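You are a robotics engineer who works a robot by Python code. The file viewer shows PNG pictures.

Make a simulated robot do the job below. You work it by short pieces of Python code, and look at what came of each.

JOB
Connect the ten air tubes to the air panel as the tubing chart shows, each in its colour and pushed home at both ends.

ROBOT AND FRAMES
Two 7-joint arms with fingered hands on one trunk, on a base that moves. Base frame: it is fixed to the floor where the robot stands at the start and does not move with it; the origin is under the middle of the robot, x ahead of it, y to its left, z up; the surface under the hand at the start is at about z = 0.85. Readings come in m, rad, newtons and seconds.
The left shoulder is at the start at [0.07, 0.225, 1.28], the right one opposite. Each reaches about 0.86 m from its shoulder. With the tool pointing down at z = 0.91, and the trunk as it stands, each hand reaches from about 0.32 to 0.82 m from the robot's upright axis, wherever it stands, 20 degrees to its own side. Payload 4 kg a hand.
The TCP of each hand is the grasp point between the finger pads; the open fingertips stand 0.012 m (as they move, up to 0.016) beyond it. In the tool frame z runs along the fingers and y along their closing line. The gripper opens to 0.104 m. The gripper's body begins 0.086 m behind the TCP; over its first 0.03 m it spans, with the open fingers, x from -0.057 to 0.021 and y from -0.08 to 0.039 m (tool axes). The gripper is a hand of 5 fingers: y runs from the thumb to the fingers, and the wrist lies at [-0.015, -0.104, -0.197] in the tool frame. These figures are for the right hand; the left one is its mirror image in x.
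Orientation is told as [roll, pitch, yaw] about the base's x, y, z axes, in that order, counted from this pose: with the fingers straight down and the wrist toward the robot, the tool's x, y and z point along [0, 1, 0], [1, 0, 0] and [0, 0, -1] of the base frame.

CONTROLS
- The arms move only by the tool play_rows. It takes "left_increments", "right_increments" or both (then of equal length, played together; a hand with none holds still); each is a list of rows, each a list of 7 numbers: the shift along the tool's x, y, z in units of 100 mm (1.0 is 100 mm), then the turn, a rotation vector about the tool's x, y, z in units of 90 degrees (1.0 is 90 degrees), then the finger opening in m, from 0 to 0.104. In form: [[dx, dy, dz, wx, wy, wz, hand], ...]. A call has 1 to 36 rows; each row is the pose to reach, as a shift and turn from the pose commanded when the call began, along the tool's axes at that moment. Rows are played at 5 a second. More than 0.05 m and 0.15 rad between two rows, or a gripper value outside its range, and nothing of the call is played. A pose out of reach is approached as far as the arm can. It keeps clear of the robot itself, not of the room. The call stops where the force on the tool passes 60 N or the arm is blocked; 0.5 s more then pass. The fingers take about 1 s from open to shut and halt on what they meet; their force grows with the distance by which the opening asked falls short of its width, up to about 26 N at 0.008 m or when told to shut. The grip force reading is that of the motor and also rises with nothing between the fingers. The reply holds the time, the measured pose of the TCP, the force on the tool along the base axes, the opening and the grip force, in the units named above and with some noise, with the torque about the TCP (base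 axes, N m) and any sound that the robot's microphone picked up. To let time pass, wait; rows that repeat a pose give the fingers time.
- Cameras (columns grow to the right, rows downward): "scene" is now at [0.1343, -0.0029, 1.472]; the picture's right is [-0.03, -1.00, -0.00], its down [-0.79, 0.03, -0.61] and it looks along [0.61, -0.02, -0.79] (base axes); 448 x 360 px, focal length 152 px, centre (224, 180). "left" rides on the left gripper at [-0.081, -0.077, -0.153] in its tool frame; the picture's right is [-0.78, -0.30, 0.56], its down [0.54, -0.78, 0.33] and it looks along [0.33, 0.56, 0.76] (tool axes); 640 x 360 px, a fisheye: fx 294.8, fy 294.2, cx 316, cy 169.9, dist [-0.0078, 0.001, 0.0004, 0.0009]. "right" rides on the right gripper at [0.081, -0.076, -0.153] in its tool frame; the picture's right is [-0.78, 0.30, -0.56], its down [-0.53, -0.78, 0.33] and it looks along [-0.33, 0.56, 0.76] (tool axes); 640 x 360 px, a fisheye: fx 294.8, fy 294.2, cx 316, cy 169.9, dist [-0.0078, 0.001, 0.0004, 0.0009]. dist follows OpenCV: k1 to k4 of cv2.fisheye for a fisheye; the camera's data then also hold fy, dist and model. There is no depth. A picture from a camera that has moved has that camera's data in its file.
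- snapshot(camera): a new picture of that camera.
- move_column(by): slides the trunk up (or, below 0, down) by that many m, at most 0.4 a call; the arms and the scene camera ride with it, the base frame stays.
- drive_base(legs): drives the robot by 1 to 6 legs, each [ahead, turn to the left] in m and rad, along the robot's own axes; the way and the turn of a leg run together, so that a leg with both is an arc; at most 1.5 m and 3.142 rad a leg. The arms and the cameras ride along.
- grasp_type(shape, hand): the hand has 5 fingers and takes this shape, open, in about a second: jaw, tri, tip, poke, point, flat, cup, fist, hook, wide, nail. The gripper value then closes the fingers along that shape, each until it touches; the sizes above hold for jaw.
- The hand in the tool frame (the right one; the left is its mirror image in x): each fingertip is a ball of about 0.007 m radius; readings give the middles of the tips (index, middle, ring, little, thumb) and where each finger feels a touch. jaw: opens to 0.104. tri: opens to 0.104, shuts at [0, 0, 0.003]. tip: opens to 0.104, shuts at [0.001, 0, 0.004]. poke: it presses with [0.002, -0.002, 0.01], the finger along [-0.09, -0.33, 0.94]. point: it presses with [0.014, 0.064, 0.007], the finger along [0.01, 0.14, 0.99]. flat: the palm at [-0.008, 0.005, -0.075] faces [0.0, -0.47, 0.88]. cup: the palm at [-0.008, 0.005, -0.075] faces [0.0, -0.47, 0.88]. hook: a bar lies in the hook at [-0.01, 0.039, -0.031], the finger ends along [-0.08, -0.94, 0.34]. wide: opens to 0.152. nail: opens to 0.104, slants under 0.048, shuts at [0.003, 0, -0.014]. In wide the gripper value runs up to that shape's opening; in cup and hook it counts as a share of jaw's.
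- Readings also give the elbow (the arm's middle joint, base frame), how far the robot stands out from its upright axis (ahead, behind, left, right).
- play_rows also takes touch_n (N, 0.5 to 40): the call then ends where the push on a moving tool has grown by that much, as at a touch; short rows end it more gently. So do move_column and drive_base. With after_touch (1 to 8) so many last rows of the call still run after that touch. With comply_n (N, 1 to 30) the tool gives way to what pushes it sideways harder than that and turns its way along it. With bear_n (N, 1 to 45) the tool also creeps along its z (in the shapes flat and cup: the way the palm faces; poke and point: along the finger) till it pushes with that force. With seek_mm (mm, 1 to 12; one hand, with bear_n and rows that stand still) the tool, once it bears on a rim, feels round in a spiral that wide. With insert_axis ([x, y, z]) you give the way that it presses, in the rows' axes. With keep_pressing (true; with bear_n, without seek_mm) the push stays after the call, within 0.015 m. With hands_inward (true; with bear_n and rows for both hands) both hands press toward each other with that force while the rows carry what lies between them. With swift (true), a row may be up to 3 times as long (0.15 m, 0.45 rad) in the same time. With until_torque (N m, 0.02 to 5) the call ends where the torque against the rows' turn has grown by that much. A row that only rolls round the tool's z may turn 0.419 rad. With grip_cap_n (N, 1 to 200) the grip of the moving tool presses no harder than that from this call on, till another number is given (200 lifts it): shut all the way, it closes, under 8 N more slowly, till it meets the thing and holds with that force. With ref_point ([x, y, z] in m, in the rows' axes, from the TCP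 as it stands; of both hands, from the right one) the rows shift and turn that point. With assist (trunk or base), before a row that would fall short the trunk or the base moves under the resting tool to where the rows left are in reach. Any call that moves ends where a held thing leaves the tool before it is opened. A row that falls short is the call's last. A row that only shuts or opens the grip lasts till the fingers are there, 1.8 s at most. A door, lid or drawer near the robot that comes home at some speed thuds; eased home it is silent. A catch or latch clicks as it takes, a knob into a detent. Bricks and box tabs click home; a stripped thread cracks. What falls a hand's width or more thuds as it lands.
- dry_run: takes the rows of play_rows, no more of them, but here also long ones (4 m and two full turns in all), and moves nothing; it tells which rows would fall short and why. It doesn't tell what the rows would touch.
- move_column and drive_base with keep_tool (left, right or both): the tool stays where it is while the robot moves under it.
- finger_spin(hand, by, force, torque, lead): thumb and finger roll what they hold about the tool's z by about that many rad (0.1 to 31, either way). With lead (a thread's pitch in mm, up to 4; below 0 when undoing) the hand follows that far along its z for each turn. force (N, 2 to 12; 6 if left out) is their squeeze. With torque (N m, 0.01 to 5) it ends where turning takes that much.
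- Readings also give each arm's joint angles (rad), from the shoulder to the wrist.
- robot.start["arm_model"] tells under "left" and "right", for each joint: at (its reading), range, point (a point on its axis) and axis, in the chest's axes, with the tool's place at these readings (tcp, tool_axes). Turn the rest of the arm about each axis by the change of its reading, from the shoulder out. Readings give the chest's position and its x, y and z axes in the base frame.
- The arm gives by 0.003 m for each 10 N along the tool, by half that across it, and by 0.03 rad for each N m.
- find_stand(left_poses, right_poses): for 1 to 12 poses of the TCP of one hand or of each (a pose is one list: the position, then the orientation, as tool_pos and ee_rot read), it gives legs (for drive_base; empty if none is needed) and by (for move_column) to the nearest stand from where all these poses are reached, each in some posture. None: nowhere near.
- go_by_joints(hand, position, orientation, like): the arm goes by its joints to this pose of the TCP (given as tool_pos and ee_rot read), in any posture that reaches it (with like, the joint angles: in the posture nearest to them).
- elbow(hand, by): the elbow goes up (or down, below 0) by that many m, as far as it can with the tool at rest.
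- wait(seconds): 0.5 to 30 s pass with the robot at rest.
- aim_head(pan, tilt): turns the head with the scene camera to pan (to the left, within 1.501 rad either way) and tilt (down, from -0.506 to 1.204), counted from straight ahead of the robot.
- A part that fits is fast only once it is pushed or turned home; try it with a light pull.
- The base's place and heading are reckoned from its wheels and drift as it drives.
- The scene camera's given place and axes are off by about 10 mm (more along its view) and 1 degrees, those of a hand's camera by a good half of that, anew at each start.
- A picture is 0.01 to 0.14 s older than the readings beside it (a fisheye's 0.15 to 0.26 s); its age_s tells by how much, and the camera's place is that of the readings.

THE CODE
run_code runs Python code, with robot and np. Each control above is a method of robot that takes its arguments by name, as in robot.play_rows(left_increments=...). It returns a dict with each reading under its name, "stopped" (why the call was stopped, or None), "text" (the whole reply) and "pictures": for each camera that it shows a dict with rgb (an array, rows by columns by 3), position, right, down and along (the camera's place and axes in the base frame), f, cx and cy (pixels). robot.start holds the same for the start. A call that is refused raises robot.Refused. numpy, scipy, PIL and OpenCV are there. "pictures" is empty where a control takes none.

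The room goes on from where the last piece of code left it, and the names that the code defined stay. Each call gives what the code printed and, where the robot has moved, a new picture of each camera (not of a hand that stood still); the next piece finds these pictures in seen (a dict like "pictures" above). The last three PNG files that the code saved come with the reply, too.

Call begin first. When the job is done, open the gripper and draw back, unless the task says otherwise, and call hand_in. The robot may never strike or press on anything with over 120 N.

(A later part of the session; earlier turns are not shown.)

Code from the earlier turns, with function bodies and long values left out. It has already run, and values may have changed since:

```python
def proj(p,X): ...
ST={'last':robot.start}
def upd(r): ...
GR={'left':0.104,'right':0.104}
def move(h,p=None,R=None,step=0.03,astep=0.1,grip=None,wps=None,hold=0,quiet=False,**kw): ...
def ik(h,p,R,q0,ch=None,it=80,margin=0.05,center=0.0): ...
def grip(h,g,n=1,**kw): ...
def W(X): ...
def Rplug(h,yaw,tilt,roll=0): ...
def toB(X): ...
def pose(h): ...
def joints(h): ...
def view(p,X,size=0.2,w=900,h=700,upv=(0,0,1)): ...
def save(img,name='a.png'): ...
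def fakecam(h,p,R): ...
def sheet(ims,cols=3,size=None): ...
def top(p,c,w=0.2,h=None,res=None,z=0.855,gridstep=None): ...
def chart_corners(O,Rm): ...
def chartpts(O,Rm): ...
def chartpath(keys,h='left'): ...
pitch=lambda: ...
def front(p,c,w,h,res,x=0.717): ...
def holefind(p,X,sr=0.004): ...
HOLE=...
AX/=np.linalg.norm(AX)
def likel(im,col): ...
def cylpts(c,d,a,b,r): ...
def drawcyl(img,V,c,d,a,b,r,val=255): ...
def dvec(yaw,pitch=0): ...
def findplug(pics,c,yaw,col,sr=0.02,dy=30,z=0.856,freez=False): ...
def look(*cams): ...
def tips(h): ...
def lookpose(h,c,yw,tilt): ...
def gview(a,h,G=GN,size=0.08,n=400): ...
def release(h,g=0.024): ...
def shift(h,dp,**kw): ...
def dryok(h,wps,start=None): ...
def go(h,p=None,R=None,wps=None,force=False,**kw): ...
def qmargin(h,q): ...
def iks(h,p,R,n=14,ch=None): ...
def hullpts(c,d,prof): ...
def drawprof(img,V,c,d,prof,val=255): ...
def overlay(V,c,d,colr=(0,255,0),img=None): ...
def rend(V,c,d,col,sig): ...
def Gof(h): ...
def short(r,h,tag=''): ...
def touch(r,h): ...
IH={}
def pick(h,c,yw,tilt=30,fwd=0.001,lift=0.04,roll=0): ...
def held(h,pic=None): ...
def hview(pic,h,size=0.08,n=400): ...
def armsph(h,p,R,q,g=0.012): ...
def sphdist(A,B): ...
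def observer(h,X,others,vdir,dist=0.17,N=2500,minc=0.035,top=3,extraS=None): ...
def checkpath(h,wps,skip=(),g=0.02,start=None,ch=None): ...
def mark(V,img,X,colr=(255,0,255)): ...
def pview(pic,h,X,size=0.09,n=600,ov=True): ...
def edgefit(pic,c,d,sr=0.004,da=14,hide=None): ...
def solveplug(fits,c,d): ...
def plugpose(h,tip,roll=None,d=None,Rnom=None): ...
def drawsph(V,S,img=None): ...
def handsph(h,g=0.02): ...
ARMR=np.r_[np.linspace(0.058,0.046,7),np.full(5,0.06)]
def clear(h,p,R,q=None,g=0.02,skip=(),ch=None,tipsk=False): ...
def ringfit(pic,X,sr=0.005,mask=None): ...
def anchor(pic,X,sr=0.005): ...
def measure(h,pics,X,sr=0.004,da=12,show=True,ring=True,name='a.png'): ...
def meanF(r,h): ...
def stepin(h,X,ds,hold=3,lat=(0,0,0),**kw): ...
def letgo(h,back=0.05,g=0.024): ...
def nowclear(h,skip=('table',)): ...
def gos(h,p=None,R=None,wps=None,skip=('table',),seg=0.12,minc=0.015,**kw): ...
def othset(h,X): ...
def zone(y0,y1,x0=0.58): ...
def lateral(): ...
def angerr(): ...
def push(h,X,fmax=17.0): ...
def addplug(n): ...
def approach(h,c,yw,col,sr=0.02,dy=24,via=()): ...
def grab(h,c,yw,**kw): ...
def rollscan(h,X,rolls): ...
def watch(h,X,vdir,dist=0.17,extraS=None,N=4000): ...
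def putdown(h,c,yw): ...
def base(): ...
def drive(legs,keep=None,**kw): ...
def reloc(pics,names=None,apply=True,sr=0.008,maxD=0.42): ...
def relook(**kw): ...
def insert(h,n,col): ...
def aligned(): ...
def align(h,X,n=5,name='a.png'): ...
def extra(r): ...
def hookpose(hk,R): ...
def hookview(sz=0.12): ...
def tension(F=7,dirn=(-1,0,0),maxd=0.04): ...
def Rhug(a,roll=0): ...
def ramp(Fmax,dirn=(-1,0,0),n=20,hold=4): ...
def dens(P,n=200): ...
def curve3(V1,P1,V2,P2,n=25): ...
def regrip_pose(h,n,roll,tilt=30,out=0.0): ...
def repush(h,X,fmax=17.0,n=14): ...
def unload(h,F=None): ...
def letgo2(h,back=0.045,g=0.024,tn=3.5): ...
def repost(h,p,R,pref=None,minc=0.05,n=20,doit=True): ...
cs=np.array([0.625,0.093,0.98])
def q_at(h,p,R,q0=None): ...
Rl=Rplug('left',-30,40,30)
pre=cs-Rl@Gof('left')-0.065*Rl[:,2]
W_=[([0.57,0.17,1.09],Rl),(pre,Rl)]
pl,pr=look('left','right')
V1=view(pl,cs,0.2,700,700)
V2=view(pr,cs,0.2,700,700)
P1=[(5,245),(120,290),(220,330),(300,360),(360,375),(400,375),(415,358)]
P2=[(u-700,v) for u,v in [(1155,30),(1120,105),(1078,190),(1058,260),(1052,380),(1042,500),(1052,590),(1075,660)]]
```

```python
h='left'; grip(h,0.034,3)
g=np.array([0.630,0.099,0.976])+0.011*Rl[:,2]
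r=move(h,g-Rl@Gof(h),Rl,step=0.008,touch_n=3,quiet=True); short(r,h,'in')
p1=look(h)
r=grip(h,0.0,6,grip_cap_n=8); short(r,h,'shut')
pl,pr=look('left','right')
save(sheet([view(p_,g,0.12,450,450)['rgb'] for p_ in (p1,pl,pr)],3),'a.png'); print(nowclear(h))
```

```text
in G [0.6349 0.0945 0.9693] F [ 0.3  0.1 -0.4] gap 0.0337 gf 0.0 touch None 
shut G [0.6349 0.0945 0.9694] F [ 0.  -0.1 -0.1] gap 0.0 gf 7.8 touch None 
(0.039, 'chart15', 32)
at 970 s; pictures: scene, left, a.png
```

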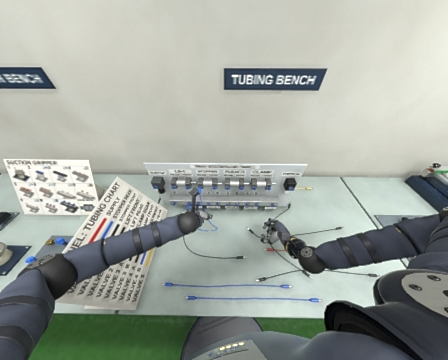

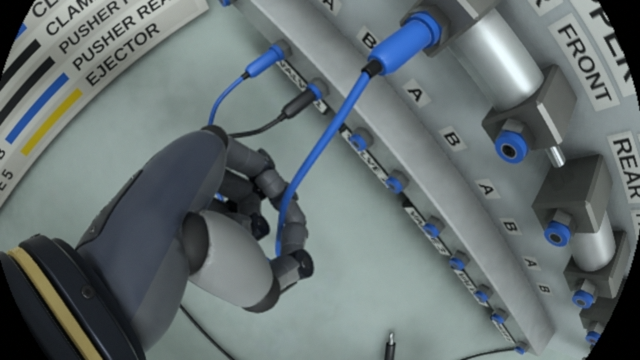

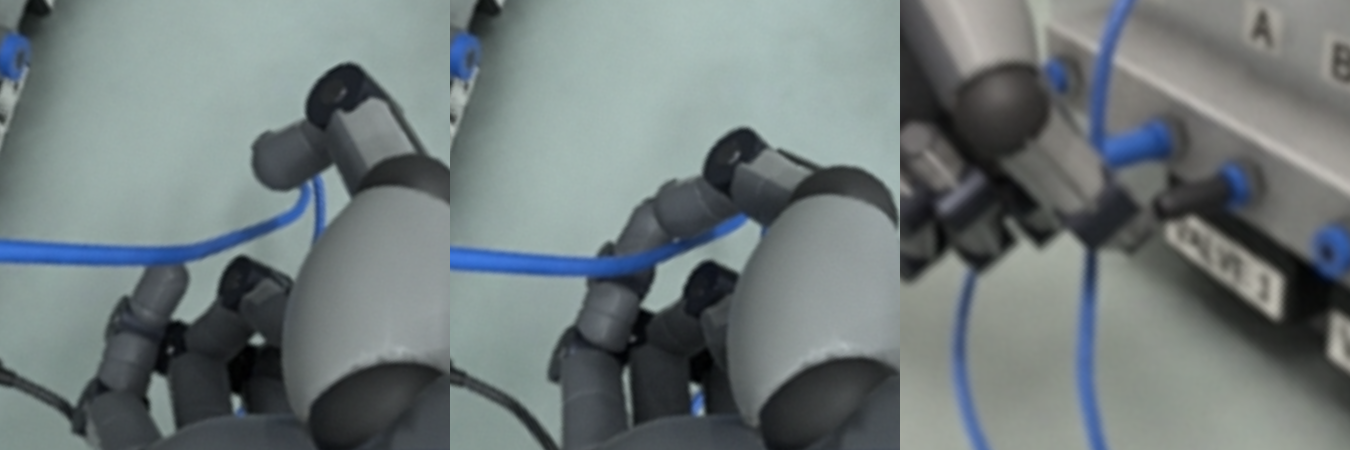

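```python
W_=[(np.array(g_)-Rl@Gof(h),Rl) for g_ in ([0.605,0.13,0.965],[0.585,0.20,0.955])]
print(dryok(h,W_),checkpath(h,W_,('table',)))
upd(robot.elbow(hand='left',by=0.03)); print(joints(h),nowclear(h),checkpath(h,W_,('table',)))
r=gos(h,wps=W_,step=0.008,touch_n=2.5,seg=0.05); short(r,h,'hold')
pl,pr=look('left','right'); print(nowclear(h),joints(h))
save(sheet([view(p_,[0.64,0.13,0.94],0.25,600,600)['rgb'] for p_ in (pl,pr)],2),'a.png')
```

```text
(True, 'every row is in reach') ((0.001, 'chart15', 32), 0.0, array([ 0.59,  0.59, -1.17,  1.81,  0.38, -1.07,  2.31]))
[ 1.1    0.293 -1.765  1.616  0.506 -1.026  2.813] (0.043, 'p_v1B', 3) ((0.005, 'chart15', 32), 0.0, array([ 0.67,  0.61, -1.27,  1.8 ,  0.4 , -1.04,  2.38]))
elbow up (0.013, 'chart15', 32) [ 1.23  0.26 -1.93  1.62  0.55 -0.96  2.95]
elbow up (0.017, 'chart15', 32) [ 1.24  0.38 -1.98  1.74  0.47 -0.94  3.01]
elbow up (0.022, 'chart15', 22) [ 1.25  0.48 -2.01  1.78  0.45 -0.88  3.  ]
hold G [0.5859 0.2001 0.9555] F [0.4 0.5 1.2] gap 0.0 gf 7.8 touch None 
(0.055, 'chart15', 23) [ 1.154  0.604 -1.897  1.805  0.431 -0.864  2.857]
at 983 s; pictures: scene, left, a.png
```

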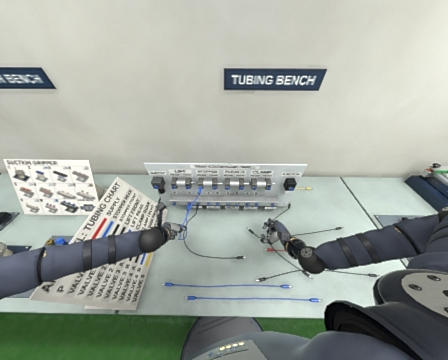

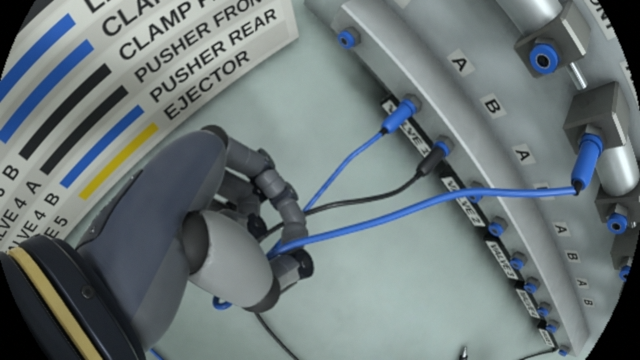

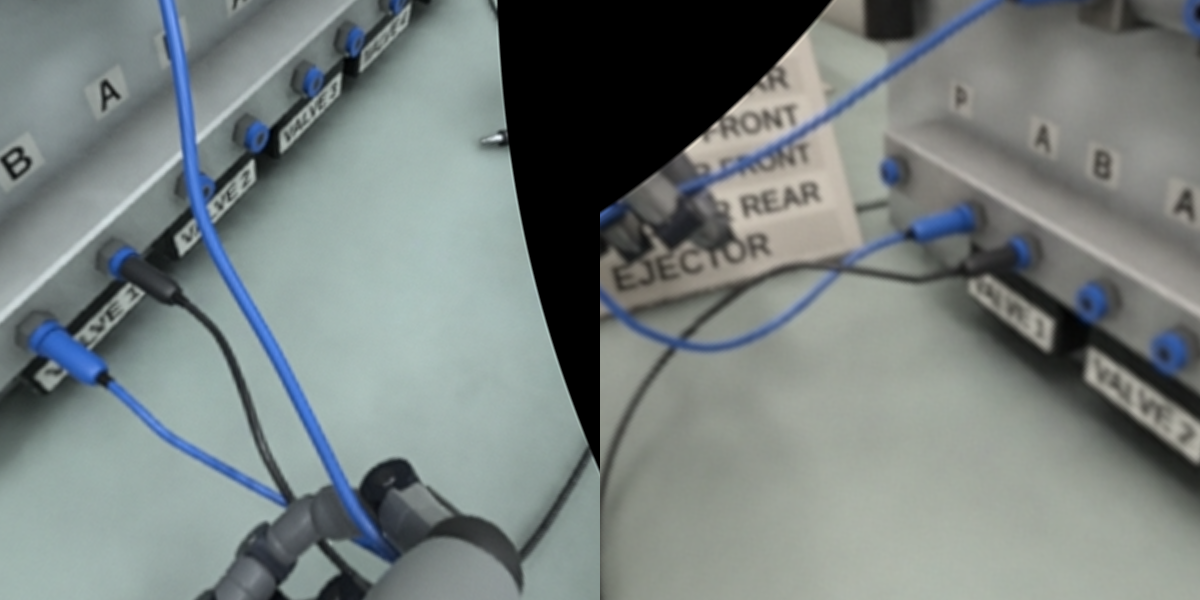

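```python
Rl2=Rplug('left',-33,36,12); W_=[(np.array([0.592,0.20,0.95])-Rl2@Gof(h),Rl2)]
print(dryok(h,W_),checkpath(h,W_,('table',)))
r=gos(h,wps=W_,step=0.008,astep=0.04,touch_n=2.5); short(r,h,'hold')
pl,pr=look('left','right'); print(nowclear(h),joints(h),pl['position']); reloc([pl,pr])
save(sheet([view(p_,[0.66,0.11,0.94],0.2,600,600)['rgb'] for p_ in (pl,pr)],2),'a.png')
```

```text
(True, 'every row is in reach') ((0.014, 'chart15', 32), 0.0, array([ 0.85,  0.55, -1.58,  1.8 ,  0.15, -1.17,  2.51]))
elbow up (0.014, 'chart15', 32) [ 1.26  0.57 -2.04  1.8   0.42 -0.82  2.98]
hold G [0.5923 0.1978 0.9501] F [ 0.  -0.4 -0.2] gap 0.0 gf 7.8 touch None 
(0.046, 'chart15', 22) [ 1.072  0.524 -1.854  1.798  0.216 -1.136  2.728] [0.5634 0.1718 1.1258]
reloc [-0.0009 -0.001   0.0016] n 11 err px 0.4
at 990 s; pictures: scene, left, a.png
```

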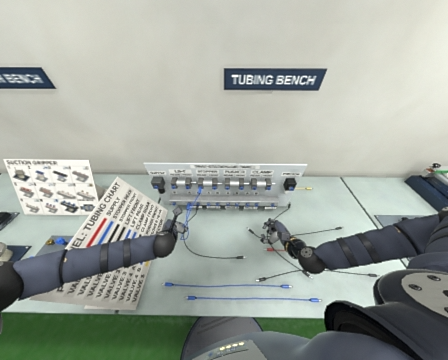

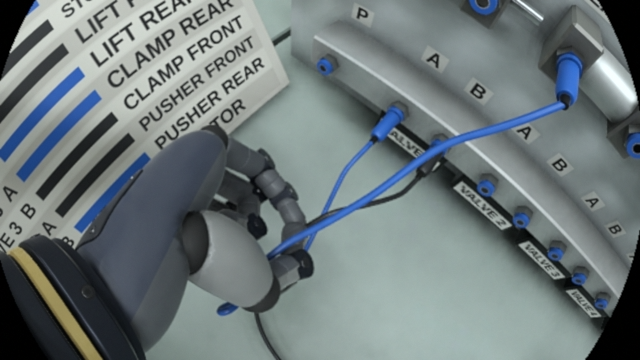

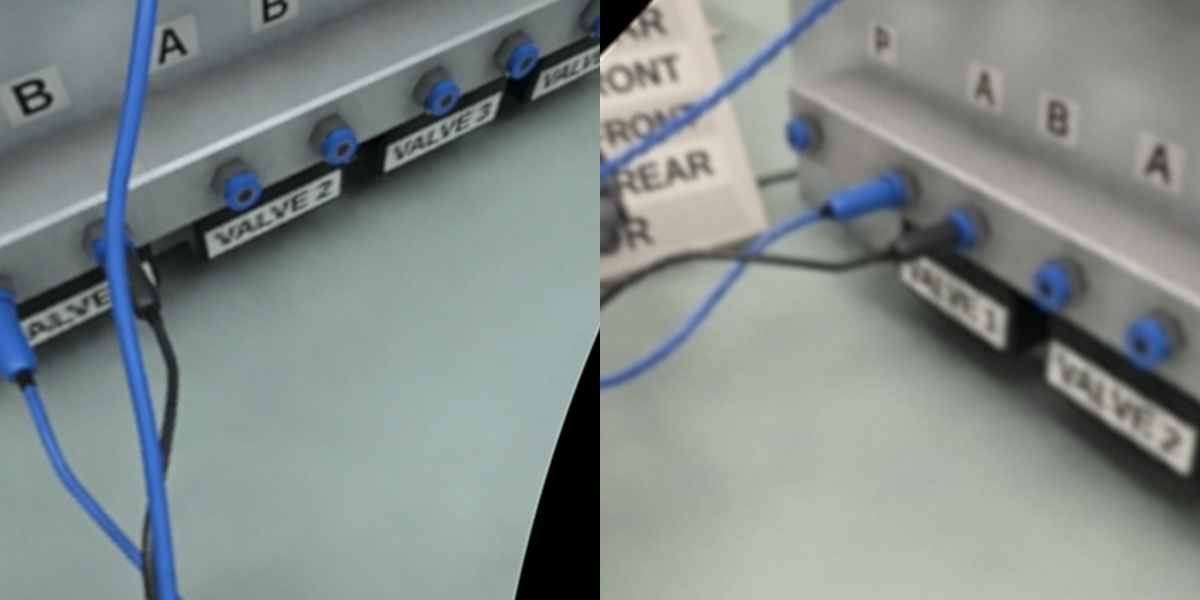

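```python
h='right'; grip(h,0.024,2)
upd(robot.elbow(hand='right',by=-0.05)); print(joints(h))
c,yw=approach(h,[0.615,-0.115],45,'black'); print(c,yw,joints(h))
```

```text
[-0.304  1.222 -0.703  2.203 -0.539 -0.778  2.611]
plug black [ 0.6141 -0.1151  0.856 ] 46.0 ncc 0.87
right t 996.6 pos [ 0.5875 -0.1421  0.8903] rpy [ 30.   -0.1 -44.9] F [ 0.2 -0.1  0. ] gap 0.0239 gf 0.2 q [-0.14  0.82 -0.74  2.03 -0.37 -1.27  2.37] stop None 
[ 0.6141 -0.1151  0.856 ] 45.98233719250035 [-0.138  0.824 -0.745  2.033 -0.367 -1.271  2.372]
at 997 s; pictures: scene, right, a.png
```

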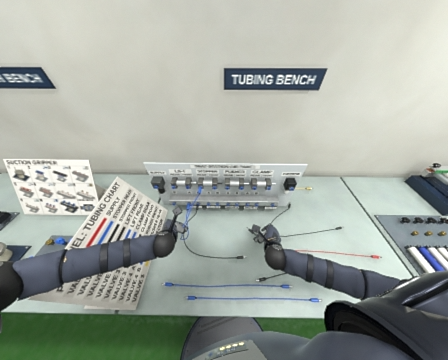

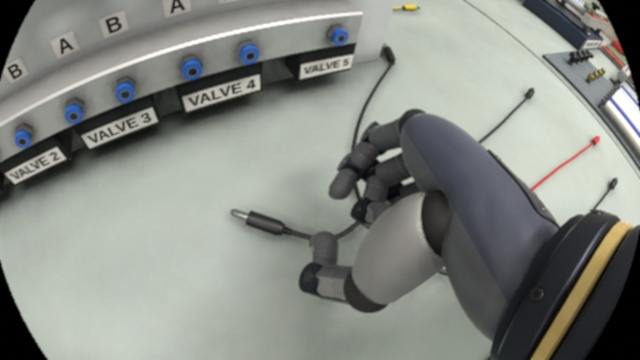

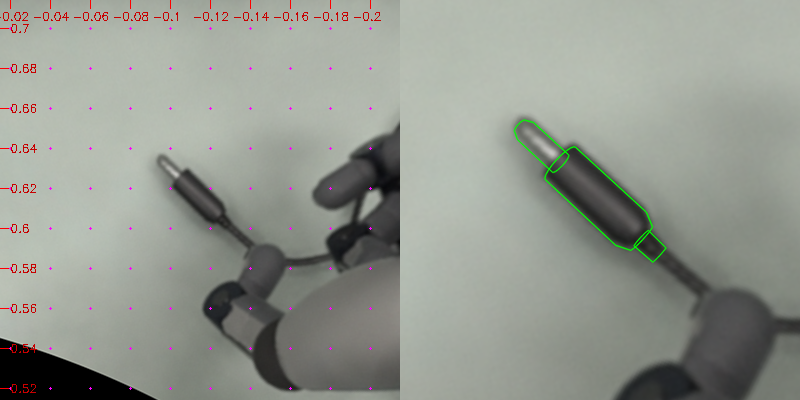

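```python
ok=grab(h,c,yw,tilt=32); print(ok)
X=HOLE['v2A']; rollscan(h,X,[85,90,93,96,100])
p,R=plugpose(h,X-0.025*AX,94)
pm,Rm=plugpose(h,X-0.04*AX+[0,-0.10,0.0],75,d=dvec(np.radians(12)))
W_=[(pm,Rm),(p,R)]; print(dryok(h,W_),checkpath(h,W_,('table',),g=0.006))
```

```text
down G [ 0.6142 -0.1138  0.8578] F [-0.4 -0.2  2.2] gap 0.0242 gf 0.0 touch None STOP stopped in row 5 (right hand): the force on the tool changed by as muc
shut G [ 0.6159 -0.1136  0.8566] F [-0.7 -0.5  2.7] gap 0.0054 gf 5.5 touch  [[0.0034, 0.0032, -0.0133], [0.0015, -0.0075, -0.0141]] 
lift G [ 0.6168 -0.1148  0.8958] F [-0.2  0.3 -0.5] gap 0.0039 gf 10.2 touch  [[0.0028, 0.0035, -0.0108], [0.0033, -0.0081, -0.0118]] 
tips (array([ 0.0047,  0.0081, -0.0126]), array([ 0.0026, -0.0134, -0.0144])) inhand (array([ 0.0003, -0.0027, -0.0147]), array([0.8462, 0.0041, 0.5329]))
 G [ 0.6168 -0.1146  0.8955] F [-0.3 -0.  -0.2] gap 0.0026 gf 12.2 touch  [[0.0046, 0.0031, -0.0105], [0.005, -0.0081, -0.0102]] 
True
[(85, (0.017, 'c_pushF', 20)), (90, (0.023, 'c_v2A', 15)), (93, (0.023, 'c_v2A', 15)), (96, (0.022, 'c_v2B', 15)), (100, (0.02, 'table', 4))]
(True, 'every row is in reach') ((0.029, 'c_clampF', 20), 0.0, array([-0.02, -0.04, -0.09,  1.56,  0.7 , -0.81,  2.24]))
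at 1010 s; pictures: scene, right, b.png
```

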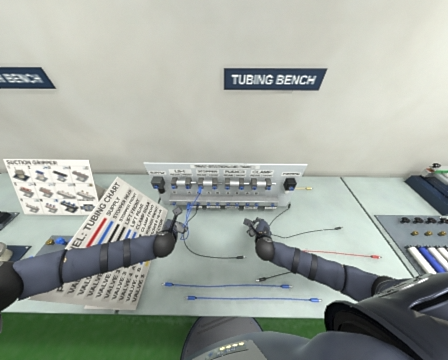

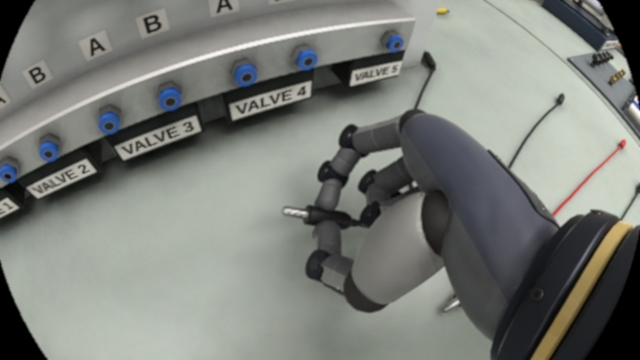

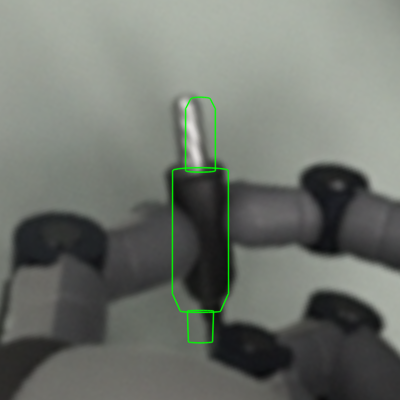

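```python
r=gos(h,wps=W_,step=0.02,astep=0.1,seg=0.2); short(r,h)
measure(h,look(h,'left'),X,sr=0.006,da=21)
```

```text
G [0.6658 0.099  0.9297] F [-0.5  0.5 -0.5] gap 0.0026 gf 12.0 touch  [[0.0009, 0.0033, -0.009], [0.0022, -0.0068, -0.0098]] 
ring [(0.94, array([-1.6,  0.2, -0.9])), (0.92, array([-0.2,  0.6, -0.4]))]
fits [(0.53, (1.9, -1.2, -8.4)), (0.41, (2.1, -1.1, -15.0))]
tip-hole mm: along -23.6  y -5.3 z 0.1 | plug yaw -15.8 pitch -2.6 | err 0.49 IH (array([ 0.0024, -0.0023, -0.0103]), array([0.9578, 0.036 , 0.2851]))
at 1019 s; pictures: scene, right, a.png
```

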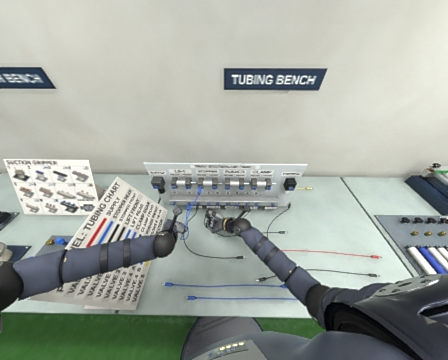

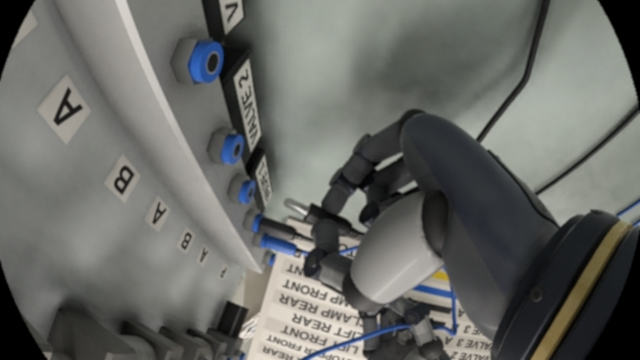

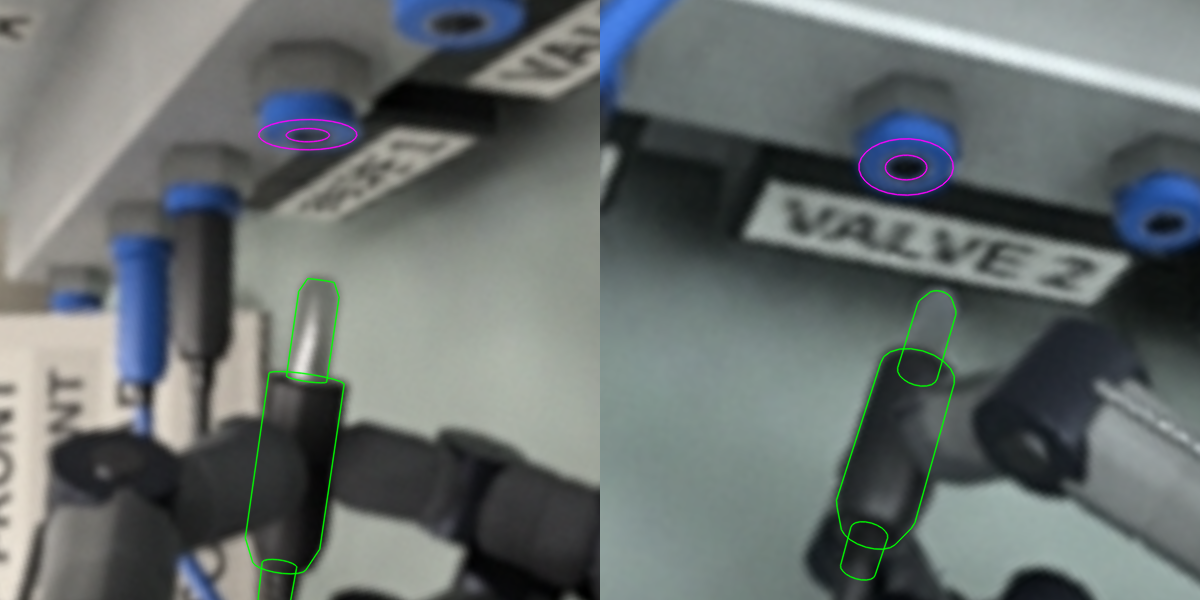

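```python
rollscan(h,X,[90,93,96,99,102])
for ro in (96,99):
    p,R=plugpose(h,X+0.0145*AX,ro); q,e=ik(h,p,R,joints(h),it=40,center=0.0); print(ro,clear(h,p,R,q,0.006,tipsk=True),e,q.round(2), (p+R@handsph(h)[20,:3]).round(3))
```

```text
[(90, (0.007, 'panel', 20)), (93, (0.008, 'panel', 20)), (96, (0.008, 'panel', 20)), (99, (0.008, 'panel', 20)), (102, (0.006, 'man', 20))]
96 (0.008, 'panel', 20) 0.00016457579401283983 [ 0.32  0.43 -0.64  1.3   1.46 -0.58  2.03] [ 0.733 -0.088  0.994]
99 (0.008, 'panel', 20) 2.1646355510508076e-05 [ 0.32  0.42 -0.63  1.26  1.58 -0.57  1.9 ] [ 0.733 -0.092  0.984]
at 1019 s; pictures: none, as the robot has not moved
```

```python
p,R=plugpose(h,X-0.012*AX,95); r=move(h,p,R,step=0.006,astep=0.05,quiet=True)
measure(h,look(h,'left'),X,sr=0.003,da=9)
insert(h,'v2A','black')
```

```text
ring [(0.85, array([-0.5, -0.4, -1.1])), (0.9, array([-0.4,  0.8, -0.6]))]
fits [(0.52, (-1.2, 0.1, 6.0)), (0.34, (0.6, -2.7, -9.6))]
tip-hole mm: along -11.0  y -3.1 z 2.9 | plug yaw -6.5 pitch 9.2 | err 0.76 IH (array([ 0.0023, -0.0011, -0.0112]), array([ 0.9743, -0.1414,  0.1756]))
TIGHT (-0.021, 'panel', 20)
NOT ALIGNED
at 1023 s; pictures: scene, right, a.png
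```

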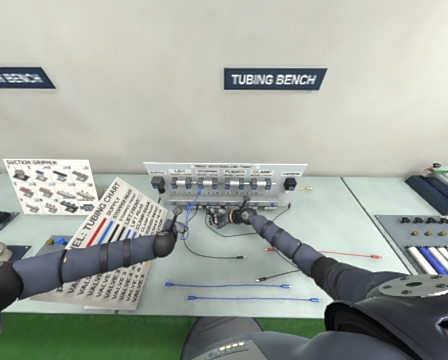

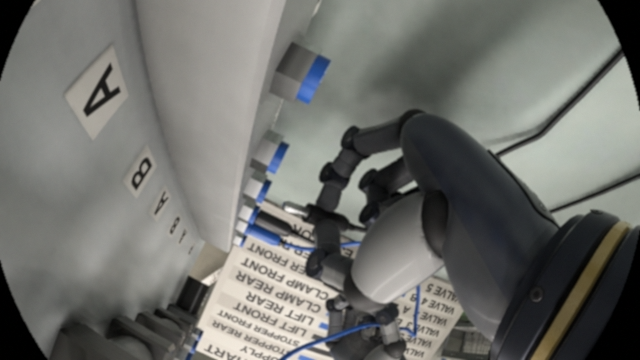

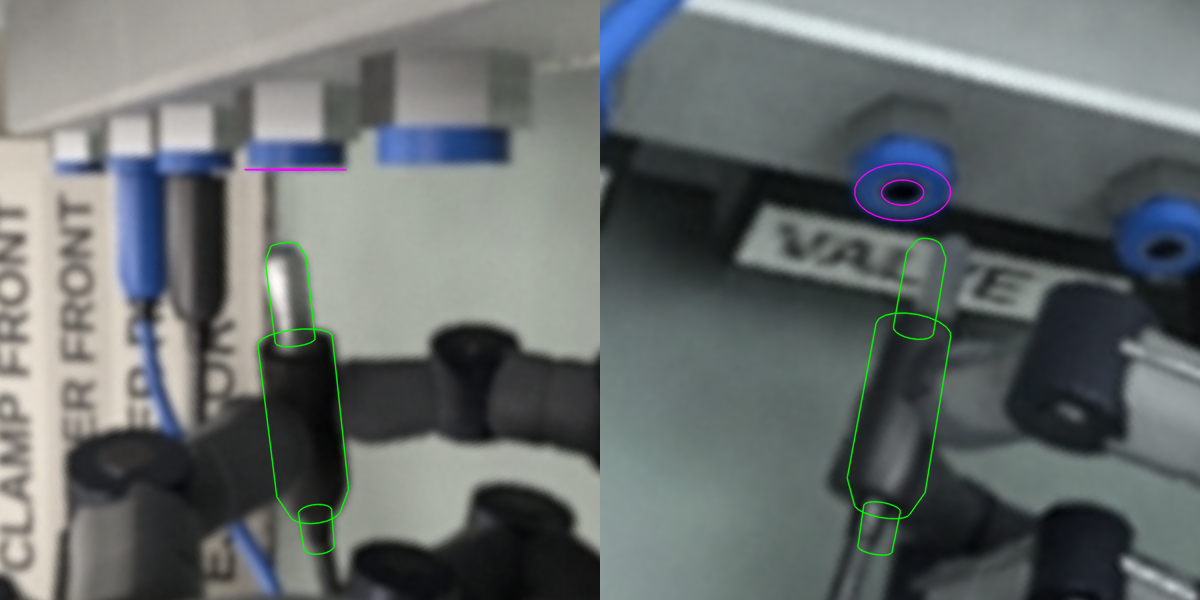

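```python
r=shift(h,-0.006*AX,step=0.003,quiet=True); short(r,h)
IH[h]=(IH[h][0],np.array([0.99,-0.1,0.05])/np.linalg.norm([0.99,-0.1,0.05]))
measure(h,look(h,'left'),X,sr=0.003,da=9)
```

```text
 G [0.6712 0.096  0.9263] F [ 0.9 -1.1  0. ] gap 0.0018 gf 13.1 touch  [[0.0063, 0.0027, -0.0082], [0.0068, -0.0081, -0.0078]] 
ring [(0.88, array([ 0.3, -0.2, -0.4])), (0.91, array([-0.4,  0.8, -0.6]))]
fits [(0.49, (0.7, 2.0, 5.1)), (0.4, (3.5, -0.3, -1.2))]
tip-hole mm: along -18.2  y -7.5 z 3.6 | plug yaw -13.6 pitch 11.4 | err 0.63 IH (array([ 0.0036, -0.002 , -0.0108]), array([ 0.9798, -0.1905,  0.0606]))
at 1027 s; pictures: scene, right, a.png
```

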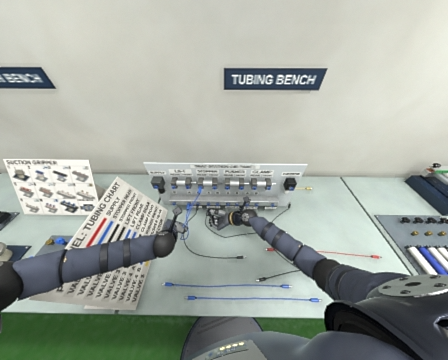

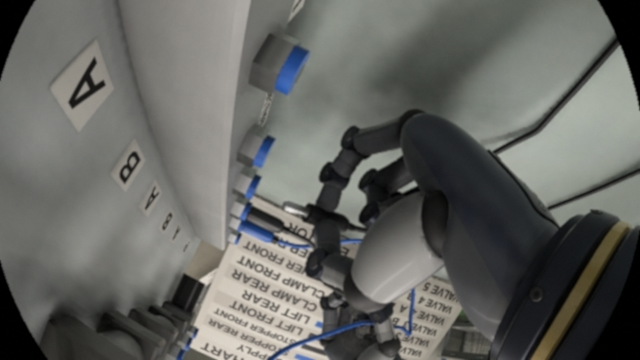

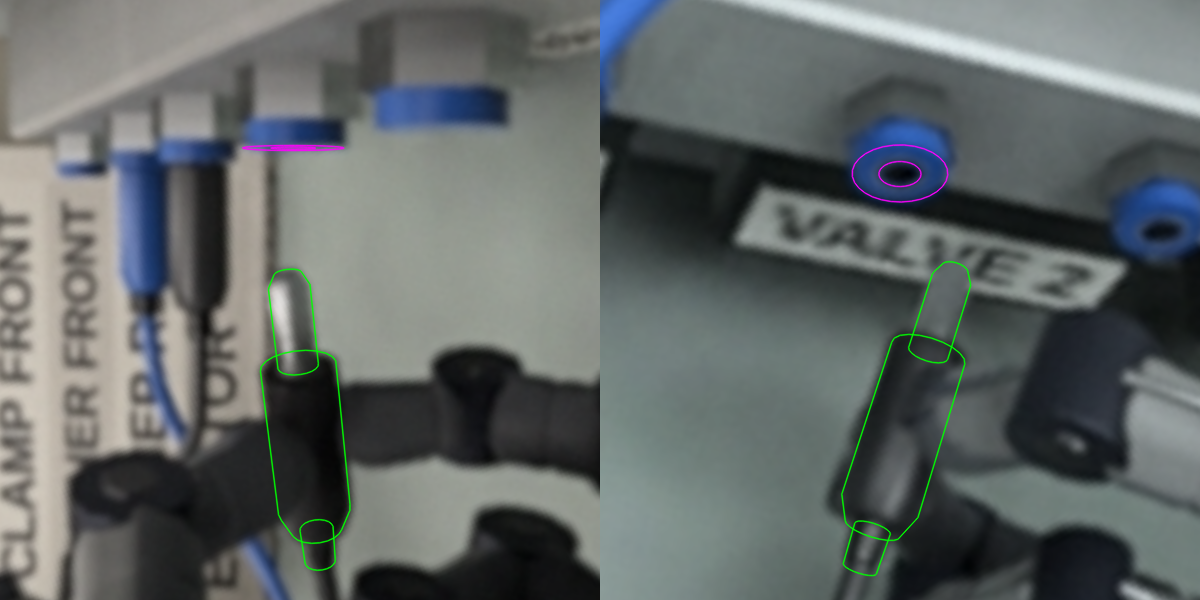

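```python
p,R=pose(h)
Rm=Rplug(h,25,15,50)
r=gos(h,wps=[(p+[-0.04,-0.03,0],R),(np.array([0.615,0.03,0.915]),Rm)],step=0.03,astep=0.14,seg=0.3,minc=0.005); short(r,h)
putdown(h,[0.61,0.0],50)
p1=look(h); save(top(p1,[0.58,-0.1],0.5,0.4,0.0006,z=0.855,gridstep=0.05),'a.png'); print(joints(h))
```

```text
G [0.6176 0.0185 0.9242] F [-0.3  0.3  0. ] gap 0.0019 gf 12.7 touch  [[0.0054, 0.0029, -0.0079], [0.0071, -0.0081, -0.0075]] 
put G [ 0.6102 -0.0015  0.861 ] F [-0.8  0.4  1.5] gap 0.0021 gf 16.3 touch  [[0.0023, 0.0031, -0.0081], [0.0001, -0.0071, -0.0086]] STOP stopped in row 8 (right hand): the force on the tool changed by as muc
[ 0.607  0.384 -1.295  1.585  0.14  -1.869  2.309]
at 1041 s; pictures: scene, right, a.png
```

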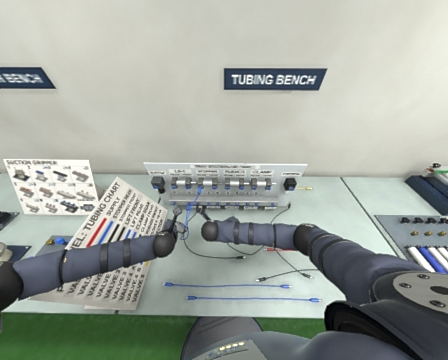

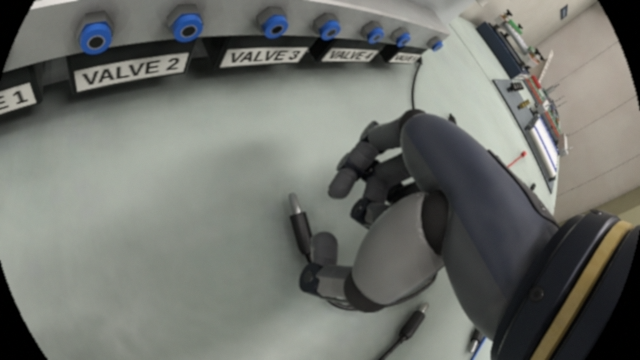

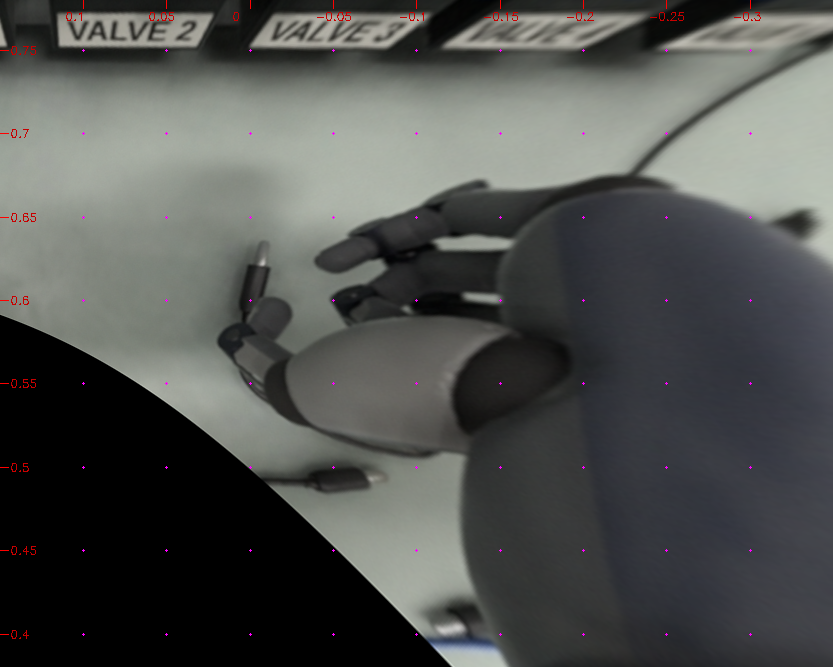

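```python
gos(h,wps=[([0.60,-0.10,0.97],Rplug(h,60,25,0)),([0.62,-0.27,0.99],Rplug(h,85,25,0))])
p1,pl=look(h,'left'); save(top(p1,[0.58,-0.12],0.5,0.4,0.0006,z=0.855,gridstep=0.05),'a.png'); print(joints(h))
```

```text
[ 0.424  1.67  -1.293  2.044 -0.188 -0.307  2.351]
at 1049 s; pictures: scene, right, a.png
```

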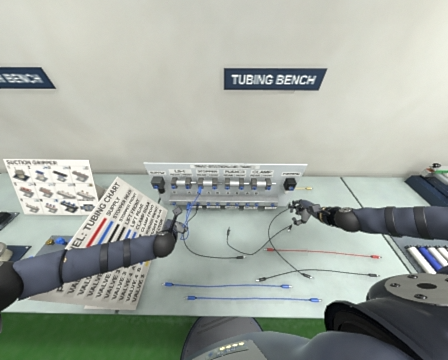

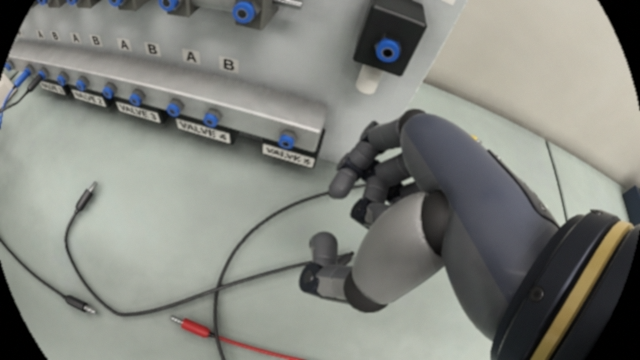

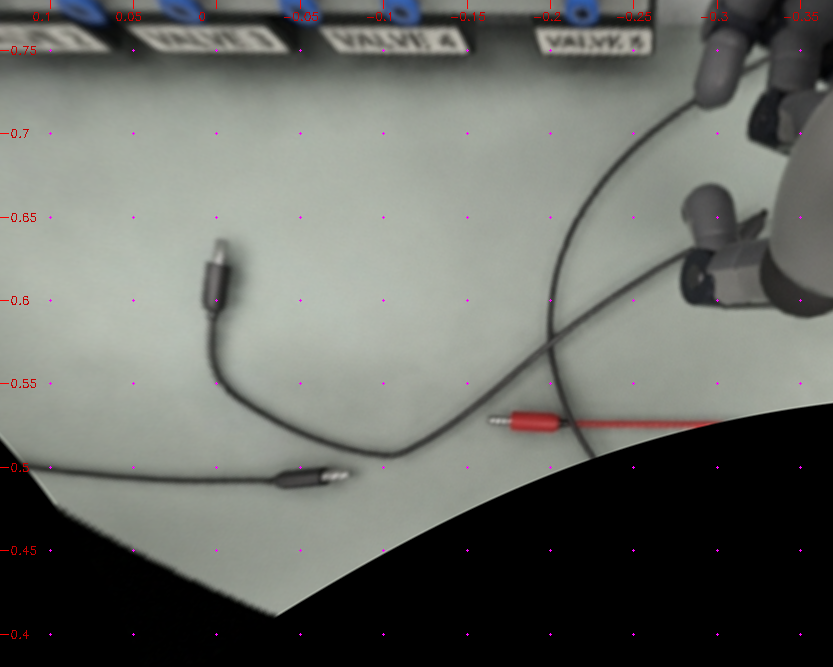

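```python
c,yw,s,ims=findplug(p1,np.array([0.608,0.0,0.856]),-5,'black'); 
for y_ in (yw,yw+10,yw+20):
    R=Rplug(h,y_,30,0); p=c-R@Gof(h)
    W_=[([0.58,-0.1,0.97],Rplug(h,45,30,0)),(p+[0,0,0.04],R),(p,R)]
    print(round(y_),dryok(h,W_),checkpath(h,W_,('table',)))
IH[h]=(np.array([0.002,-0.003,-0.011]),np.array([0.91,0,0.415]))
rollscan(h,X,[20,30,40,50,60,70,80,90,96])
```

```text
plug black [ 0.607  -0.0034  0.856 ] -10.4 ncc 0.867
-10 (True, 'every row is in reach') ((0.002, 'other', 0), 0.0, array([ 0.17, -0.22, -0.39,  1.2 , -0.9 , -1.73,  2.67]))
0 (True, 'every row is in reach') ((0.01, 'other', 0), 0.0, array([ 0.12, -0.13, -0.5 ,  1.31, -0.84, -1.68,  2.58]))
10 (True, 'every row is in reach') ((0.022, 'other', 0), 0.0, array([ 0.09, -0.02, -0.6 ,  1.41, -0.77, -1.63,  2.5 ]))
[(20, (0.008, 'p_stopR', 18)), (30, (0.011, 'c_v2B', 3)), (40, (0.011, 'c_v2B', 3)), (50, (0.005, 'cyl', 20)), (60, (-0.004, 'cyl', 20)), (70, (-0.012, 'c_pushF', 20)), (80, (-0.01, 'c_pushF', 20)), (90, (0.014, 'cyl', 20)), (96, (0.018, 'c_v2B', 15))]
at 1051 s; pictures: scene
```

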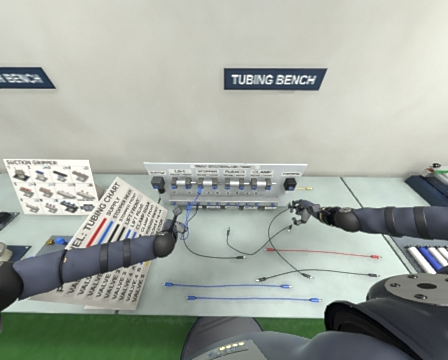

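```python
pL,RL=pose('left')
r=gos('left',pL+[-0.004,0.034,0.004],RL,step=0.008,touch_n=2.5); short(r,'left'); print(nowclear('left'))
c,yw=approach(h,c[:2],-8,'black',sr=0.008,dy=12,via=[([0.58,-0.12,0.97],Rplug(h,45,30,0))]); print(c,yw,joints(h))
R=Rplug(h,yw,32,0); print(checkpath(h,[(c-R@Gof(h),R)],('table',)))
```

```text
elbow up (0.017, 'chart15', 22) [ 1.24  0.46 -2.08  1.8   0.26 -1.09  2.92]
 G [0.5903 0.2351 0.9542] F [ 0.2  0.6 -0.2] gap 0.0 gf 8.4 touch None 
(0.05, 'chart11', 7)
Traceback (most recent call last):
  File "code167", line 4, in <module>
    c,yw=approach(h,c[:2],-8,'black',sr=0.008,dy=12,via=[([0.58,-0.12,0.97],Rplug(h,45,30,0))]); print(c,yw,joints(h))
         ~~~~~~~~^^^^^^^^^^^^^^^^^^^^^^^^^^^^^^^^^^^^^^^^^^^^^^^^^^^^^^^^^^^^^^^^^^^^^^^^^^^^^^
  File "code79", line 8, in approach
    gos(h,wps=list(via)+[(p+[0,0,0.03],R),(p,R)],seg=0.25,minc=0.008)
    ~~~^^^^^^^^^^^^^^^^^^^^^^^^^^^^^^^^^^^^^^^^^^^^^^^^^^^^^^^^^^^^^^
  File "code71", line 16, in gos
    r=_go(h,wps=w,skip=skip,minc=minc,**kw)
  File "code12", line 6, in go
    if w[0]<minc: raise Exception('clearance %s'%(w,))
                  ^^^^^^^^^^^^^^^^^^^^^^^^^^^^^^^^^^^^
Exception: clearance (0.003, 'other', 0)
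at 1060 s; pictures: scene, right, left
```

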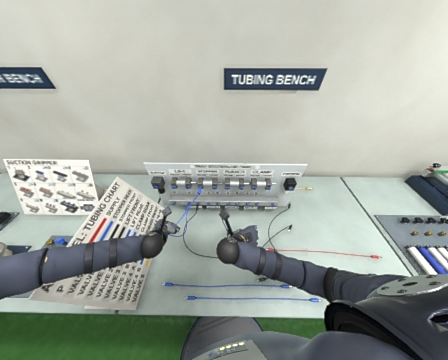

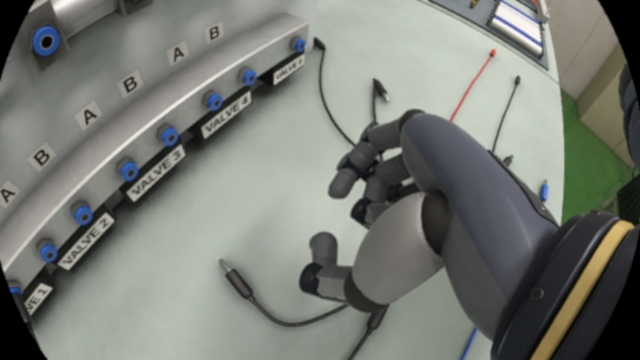

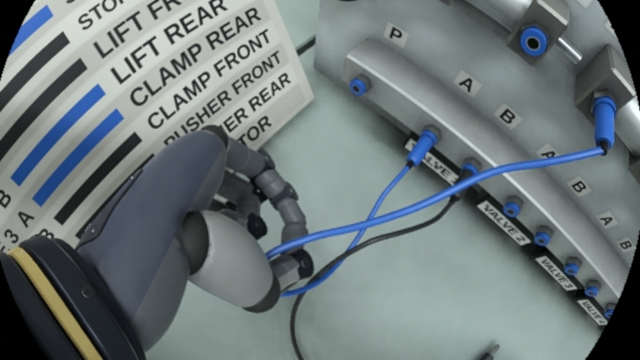

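```python
p1=look(h); c,yw,s,ims=findplug(p1,c,-10,'black',sr=0.006,dy=10); save(ims[0],'a.png')
R=Rplug(h,yw,32,0); pg=c-R@Gof(h); q,e=ik(h,pg,R,joints(h),it=60,center=0.0); print(q.round(2))
pL,RL=pose('left'); gL=pL+RL@Gof('left')
for ro in (12,20,28):
    R_=Rplug('left',-33,36,ro); p_=gL-R_@Gof('left'); qL,e=ik('left',p_,R_,joints('left'),it=40,center=0.0); SL=armsph('left',p_,R_,qL,0.0)
    print(ro,[round(float(sphdist(armsph(h,pg+[0,0,dz],R,q,0.024),SL)),3) for dz in (0,0.03,0.06)],clear('left',p_,R_,qL,0.0,('table',)))
```

```text
plug black [ 0.6057 -0.0002  0.856 ] -10.7 ncc 0.908
[ 0.31 -0.02 -0.78  1.18 -0.48 -1.89  2.93]
12 [0.031, 0.031, 0.031] (0.049, 'chart11', 7)
20 [0.038, 0.038, 0.038] (0.045, 'chart11', 7)
28 [0.046, 0.046, 0.046] (0.041, 'chart11', 7)
at 1063 s; pictures: scene, a.png
```

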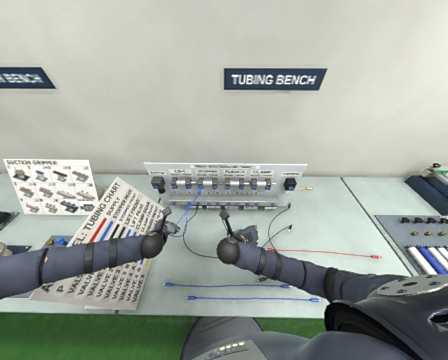

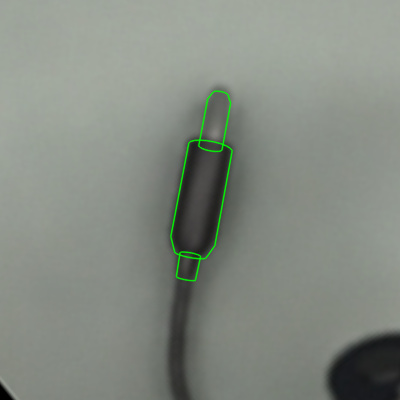

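```python
def pick2(h,c,yw,tilt=31,fwd=0.0,lift=0.03,cap=6,roll=0):
    d=dvec(np.radians(yw)); Rg=Rplug(h,yw,tilt,roll); pg=c+fwd*d-Rg@Gof(h)
    go(h,pg+[0,0,0.02],Rg,step=0.015,skip=('table',),minc=0.005); move(h,pg+[0,0,0.008],Rg,step=0.006,quiet=True)
    r=move(h,pg+[0,0,-0.003],Rg,step=0.002,touch_n=2.5,quiet=True); short(r,h,'down')
    r=upd(robot.play_rows(**{h+'_increments':[[0,0,0,0,0,0,0.0]]*3},grip_cap_n=5,bear_n=3)); GR[h]=0.0; short(r,h,'shut')
    p,R=pose(h); t=tips(h); G=(t[0]+t[1])/2; cc=R.T@(c-p); cc[1]=G[1]; cc[2]=-0.0115; IH[h]=(cc,R.T@d)
    r=move(h,p+[0,0,0.008],R,step=0.004,quiet=True); short(r,h,'8mm')
    if not r['stopped']: r=move(h,p+[0,0,lift],R,step=0.008,quiet=True,grip_cap_n=cap)
    short(r,h,'lift')
    return r['stopped'] is None and r[h+'_finger_gap']>0.002
gos(h,wps=[(pg+[0,-0.03,0.06],Rplug(h,10,32,0)),(pg+[0,0,0.03],R)],seg=0.25)
ok=pick2(h,c,yw,tilt=32,cap=7); print(ok,IH[h])
if ok:
    IH[h]=(IH[h][0],np.array([np.cos(np.radians(26)),0,np.sin(np.radians(26))]))
    p,R=plugpose(h,X-0.009*AX,94); pm,Rm=plugpose(h,X-0.05*AX+[0,-0.06,0.0],70)
    r=gos(h,wps=[(pm,Rm),(p-0.02*AX,R),(p,R)],step=0.03,astep=0.14,seg=0.3); short(r,h)
    measure(h,look(h,'left'),X,sr=0.006,da=21)
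```

```text
down G [ 0.6051 -0.0002  0.8595] F [0.5 0.2 0.8] gap 0.0237 gf 0.0 touch None STOP stopped in row 5 (right hand): the force on the tool changed by as muc
shut G [ 0.6054 -0.0006  0.8584] F [-0.4 -0.2  2.4] gap 0.0047 gf 4.3 touch  [[0.0028, 0.0031, -0.0116], [0.0031, -0.008, -0.012]] 
8mm G [0.6061 0.0017 0.8652] F [-0.2 -0.7  0.5] gap 0.0039 gf 4.9 touch  [[0.0027, 0.0033, -0.0104], [0.0032, -0.0078, -0.0119]] 
lift G [ 0.6067 -0.0003  0.8876] F [0.8 0.5 0. ] gap 0.0036 gf 7.2 touch  [[0.0033, 0.0023, -0.0092], [0.003, -0.0074, -0.0109]] 
True (array([ 0.0014, -0.0026, -0.0115]), array([0.8494, 0.0042, 0.5278]))
 G [0.6808 0.0961 0.9292] F [0.  0.1 0.6] gap 0.0036 gf 7.0 touch  [[0.0013, 0.0039, -0.0088], [0.0033, -0.008, -0.01]] 
ring [(0.92, array([-1. , -0.3, -1. ])), (0.89, array([0.1, 0.2, 0. ]))]
fits [(0.51, (2.4, 1.0, 2.4)), (0.48, (3.6, -0.3, -0.9))]
tip-hole mm: along -6.8  y -0.1 z 3.5 | plug yaw 0.8 pitch 3.5 | err 0.20 IH (array([ 0.0034, -0.0031, -0.0102]), array([ 0.8906, -0.055 ,  0.4514]))
at 1080 s; pictures: scene, right, a.png
```

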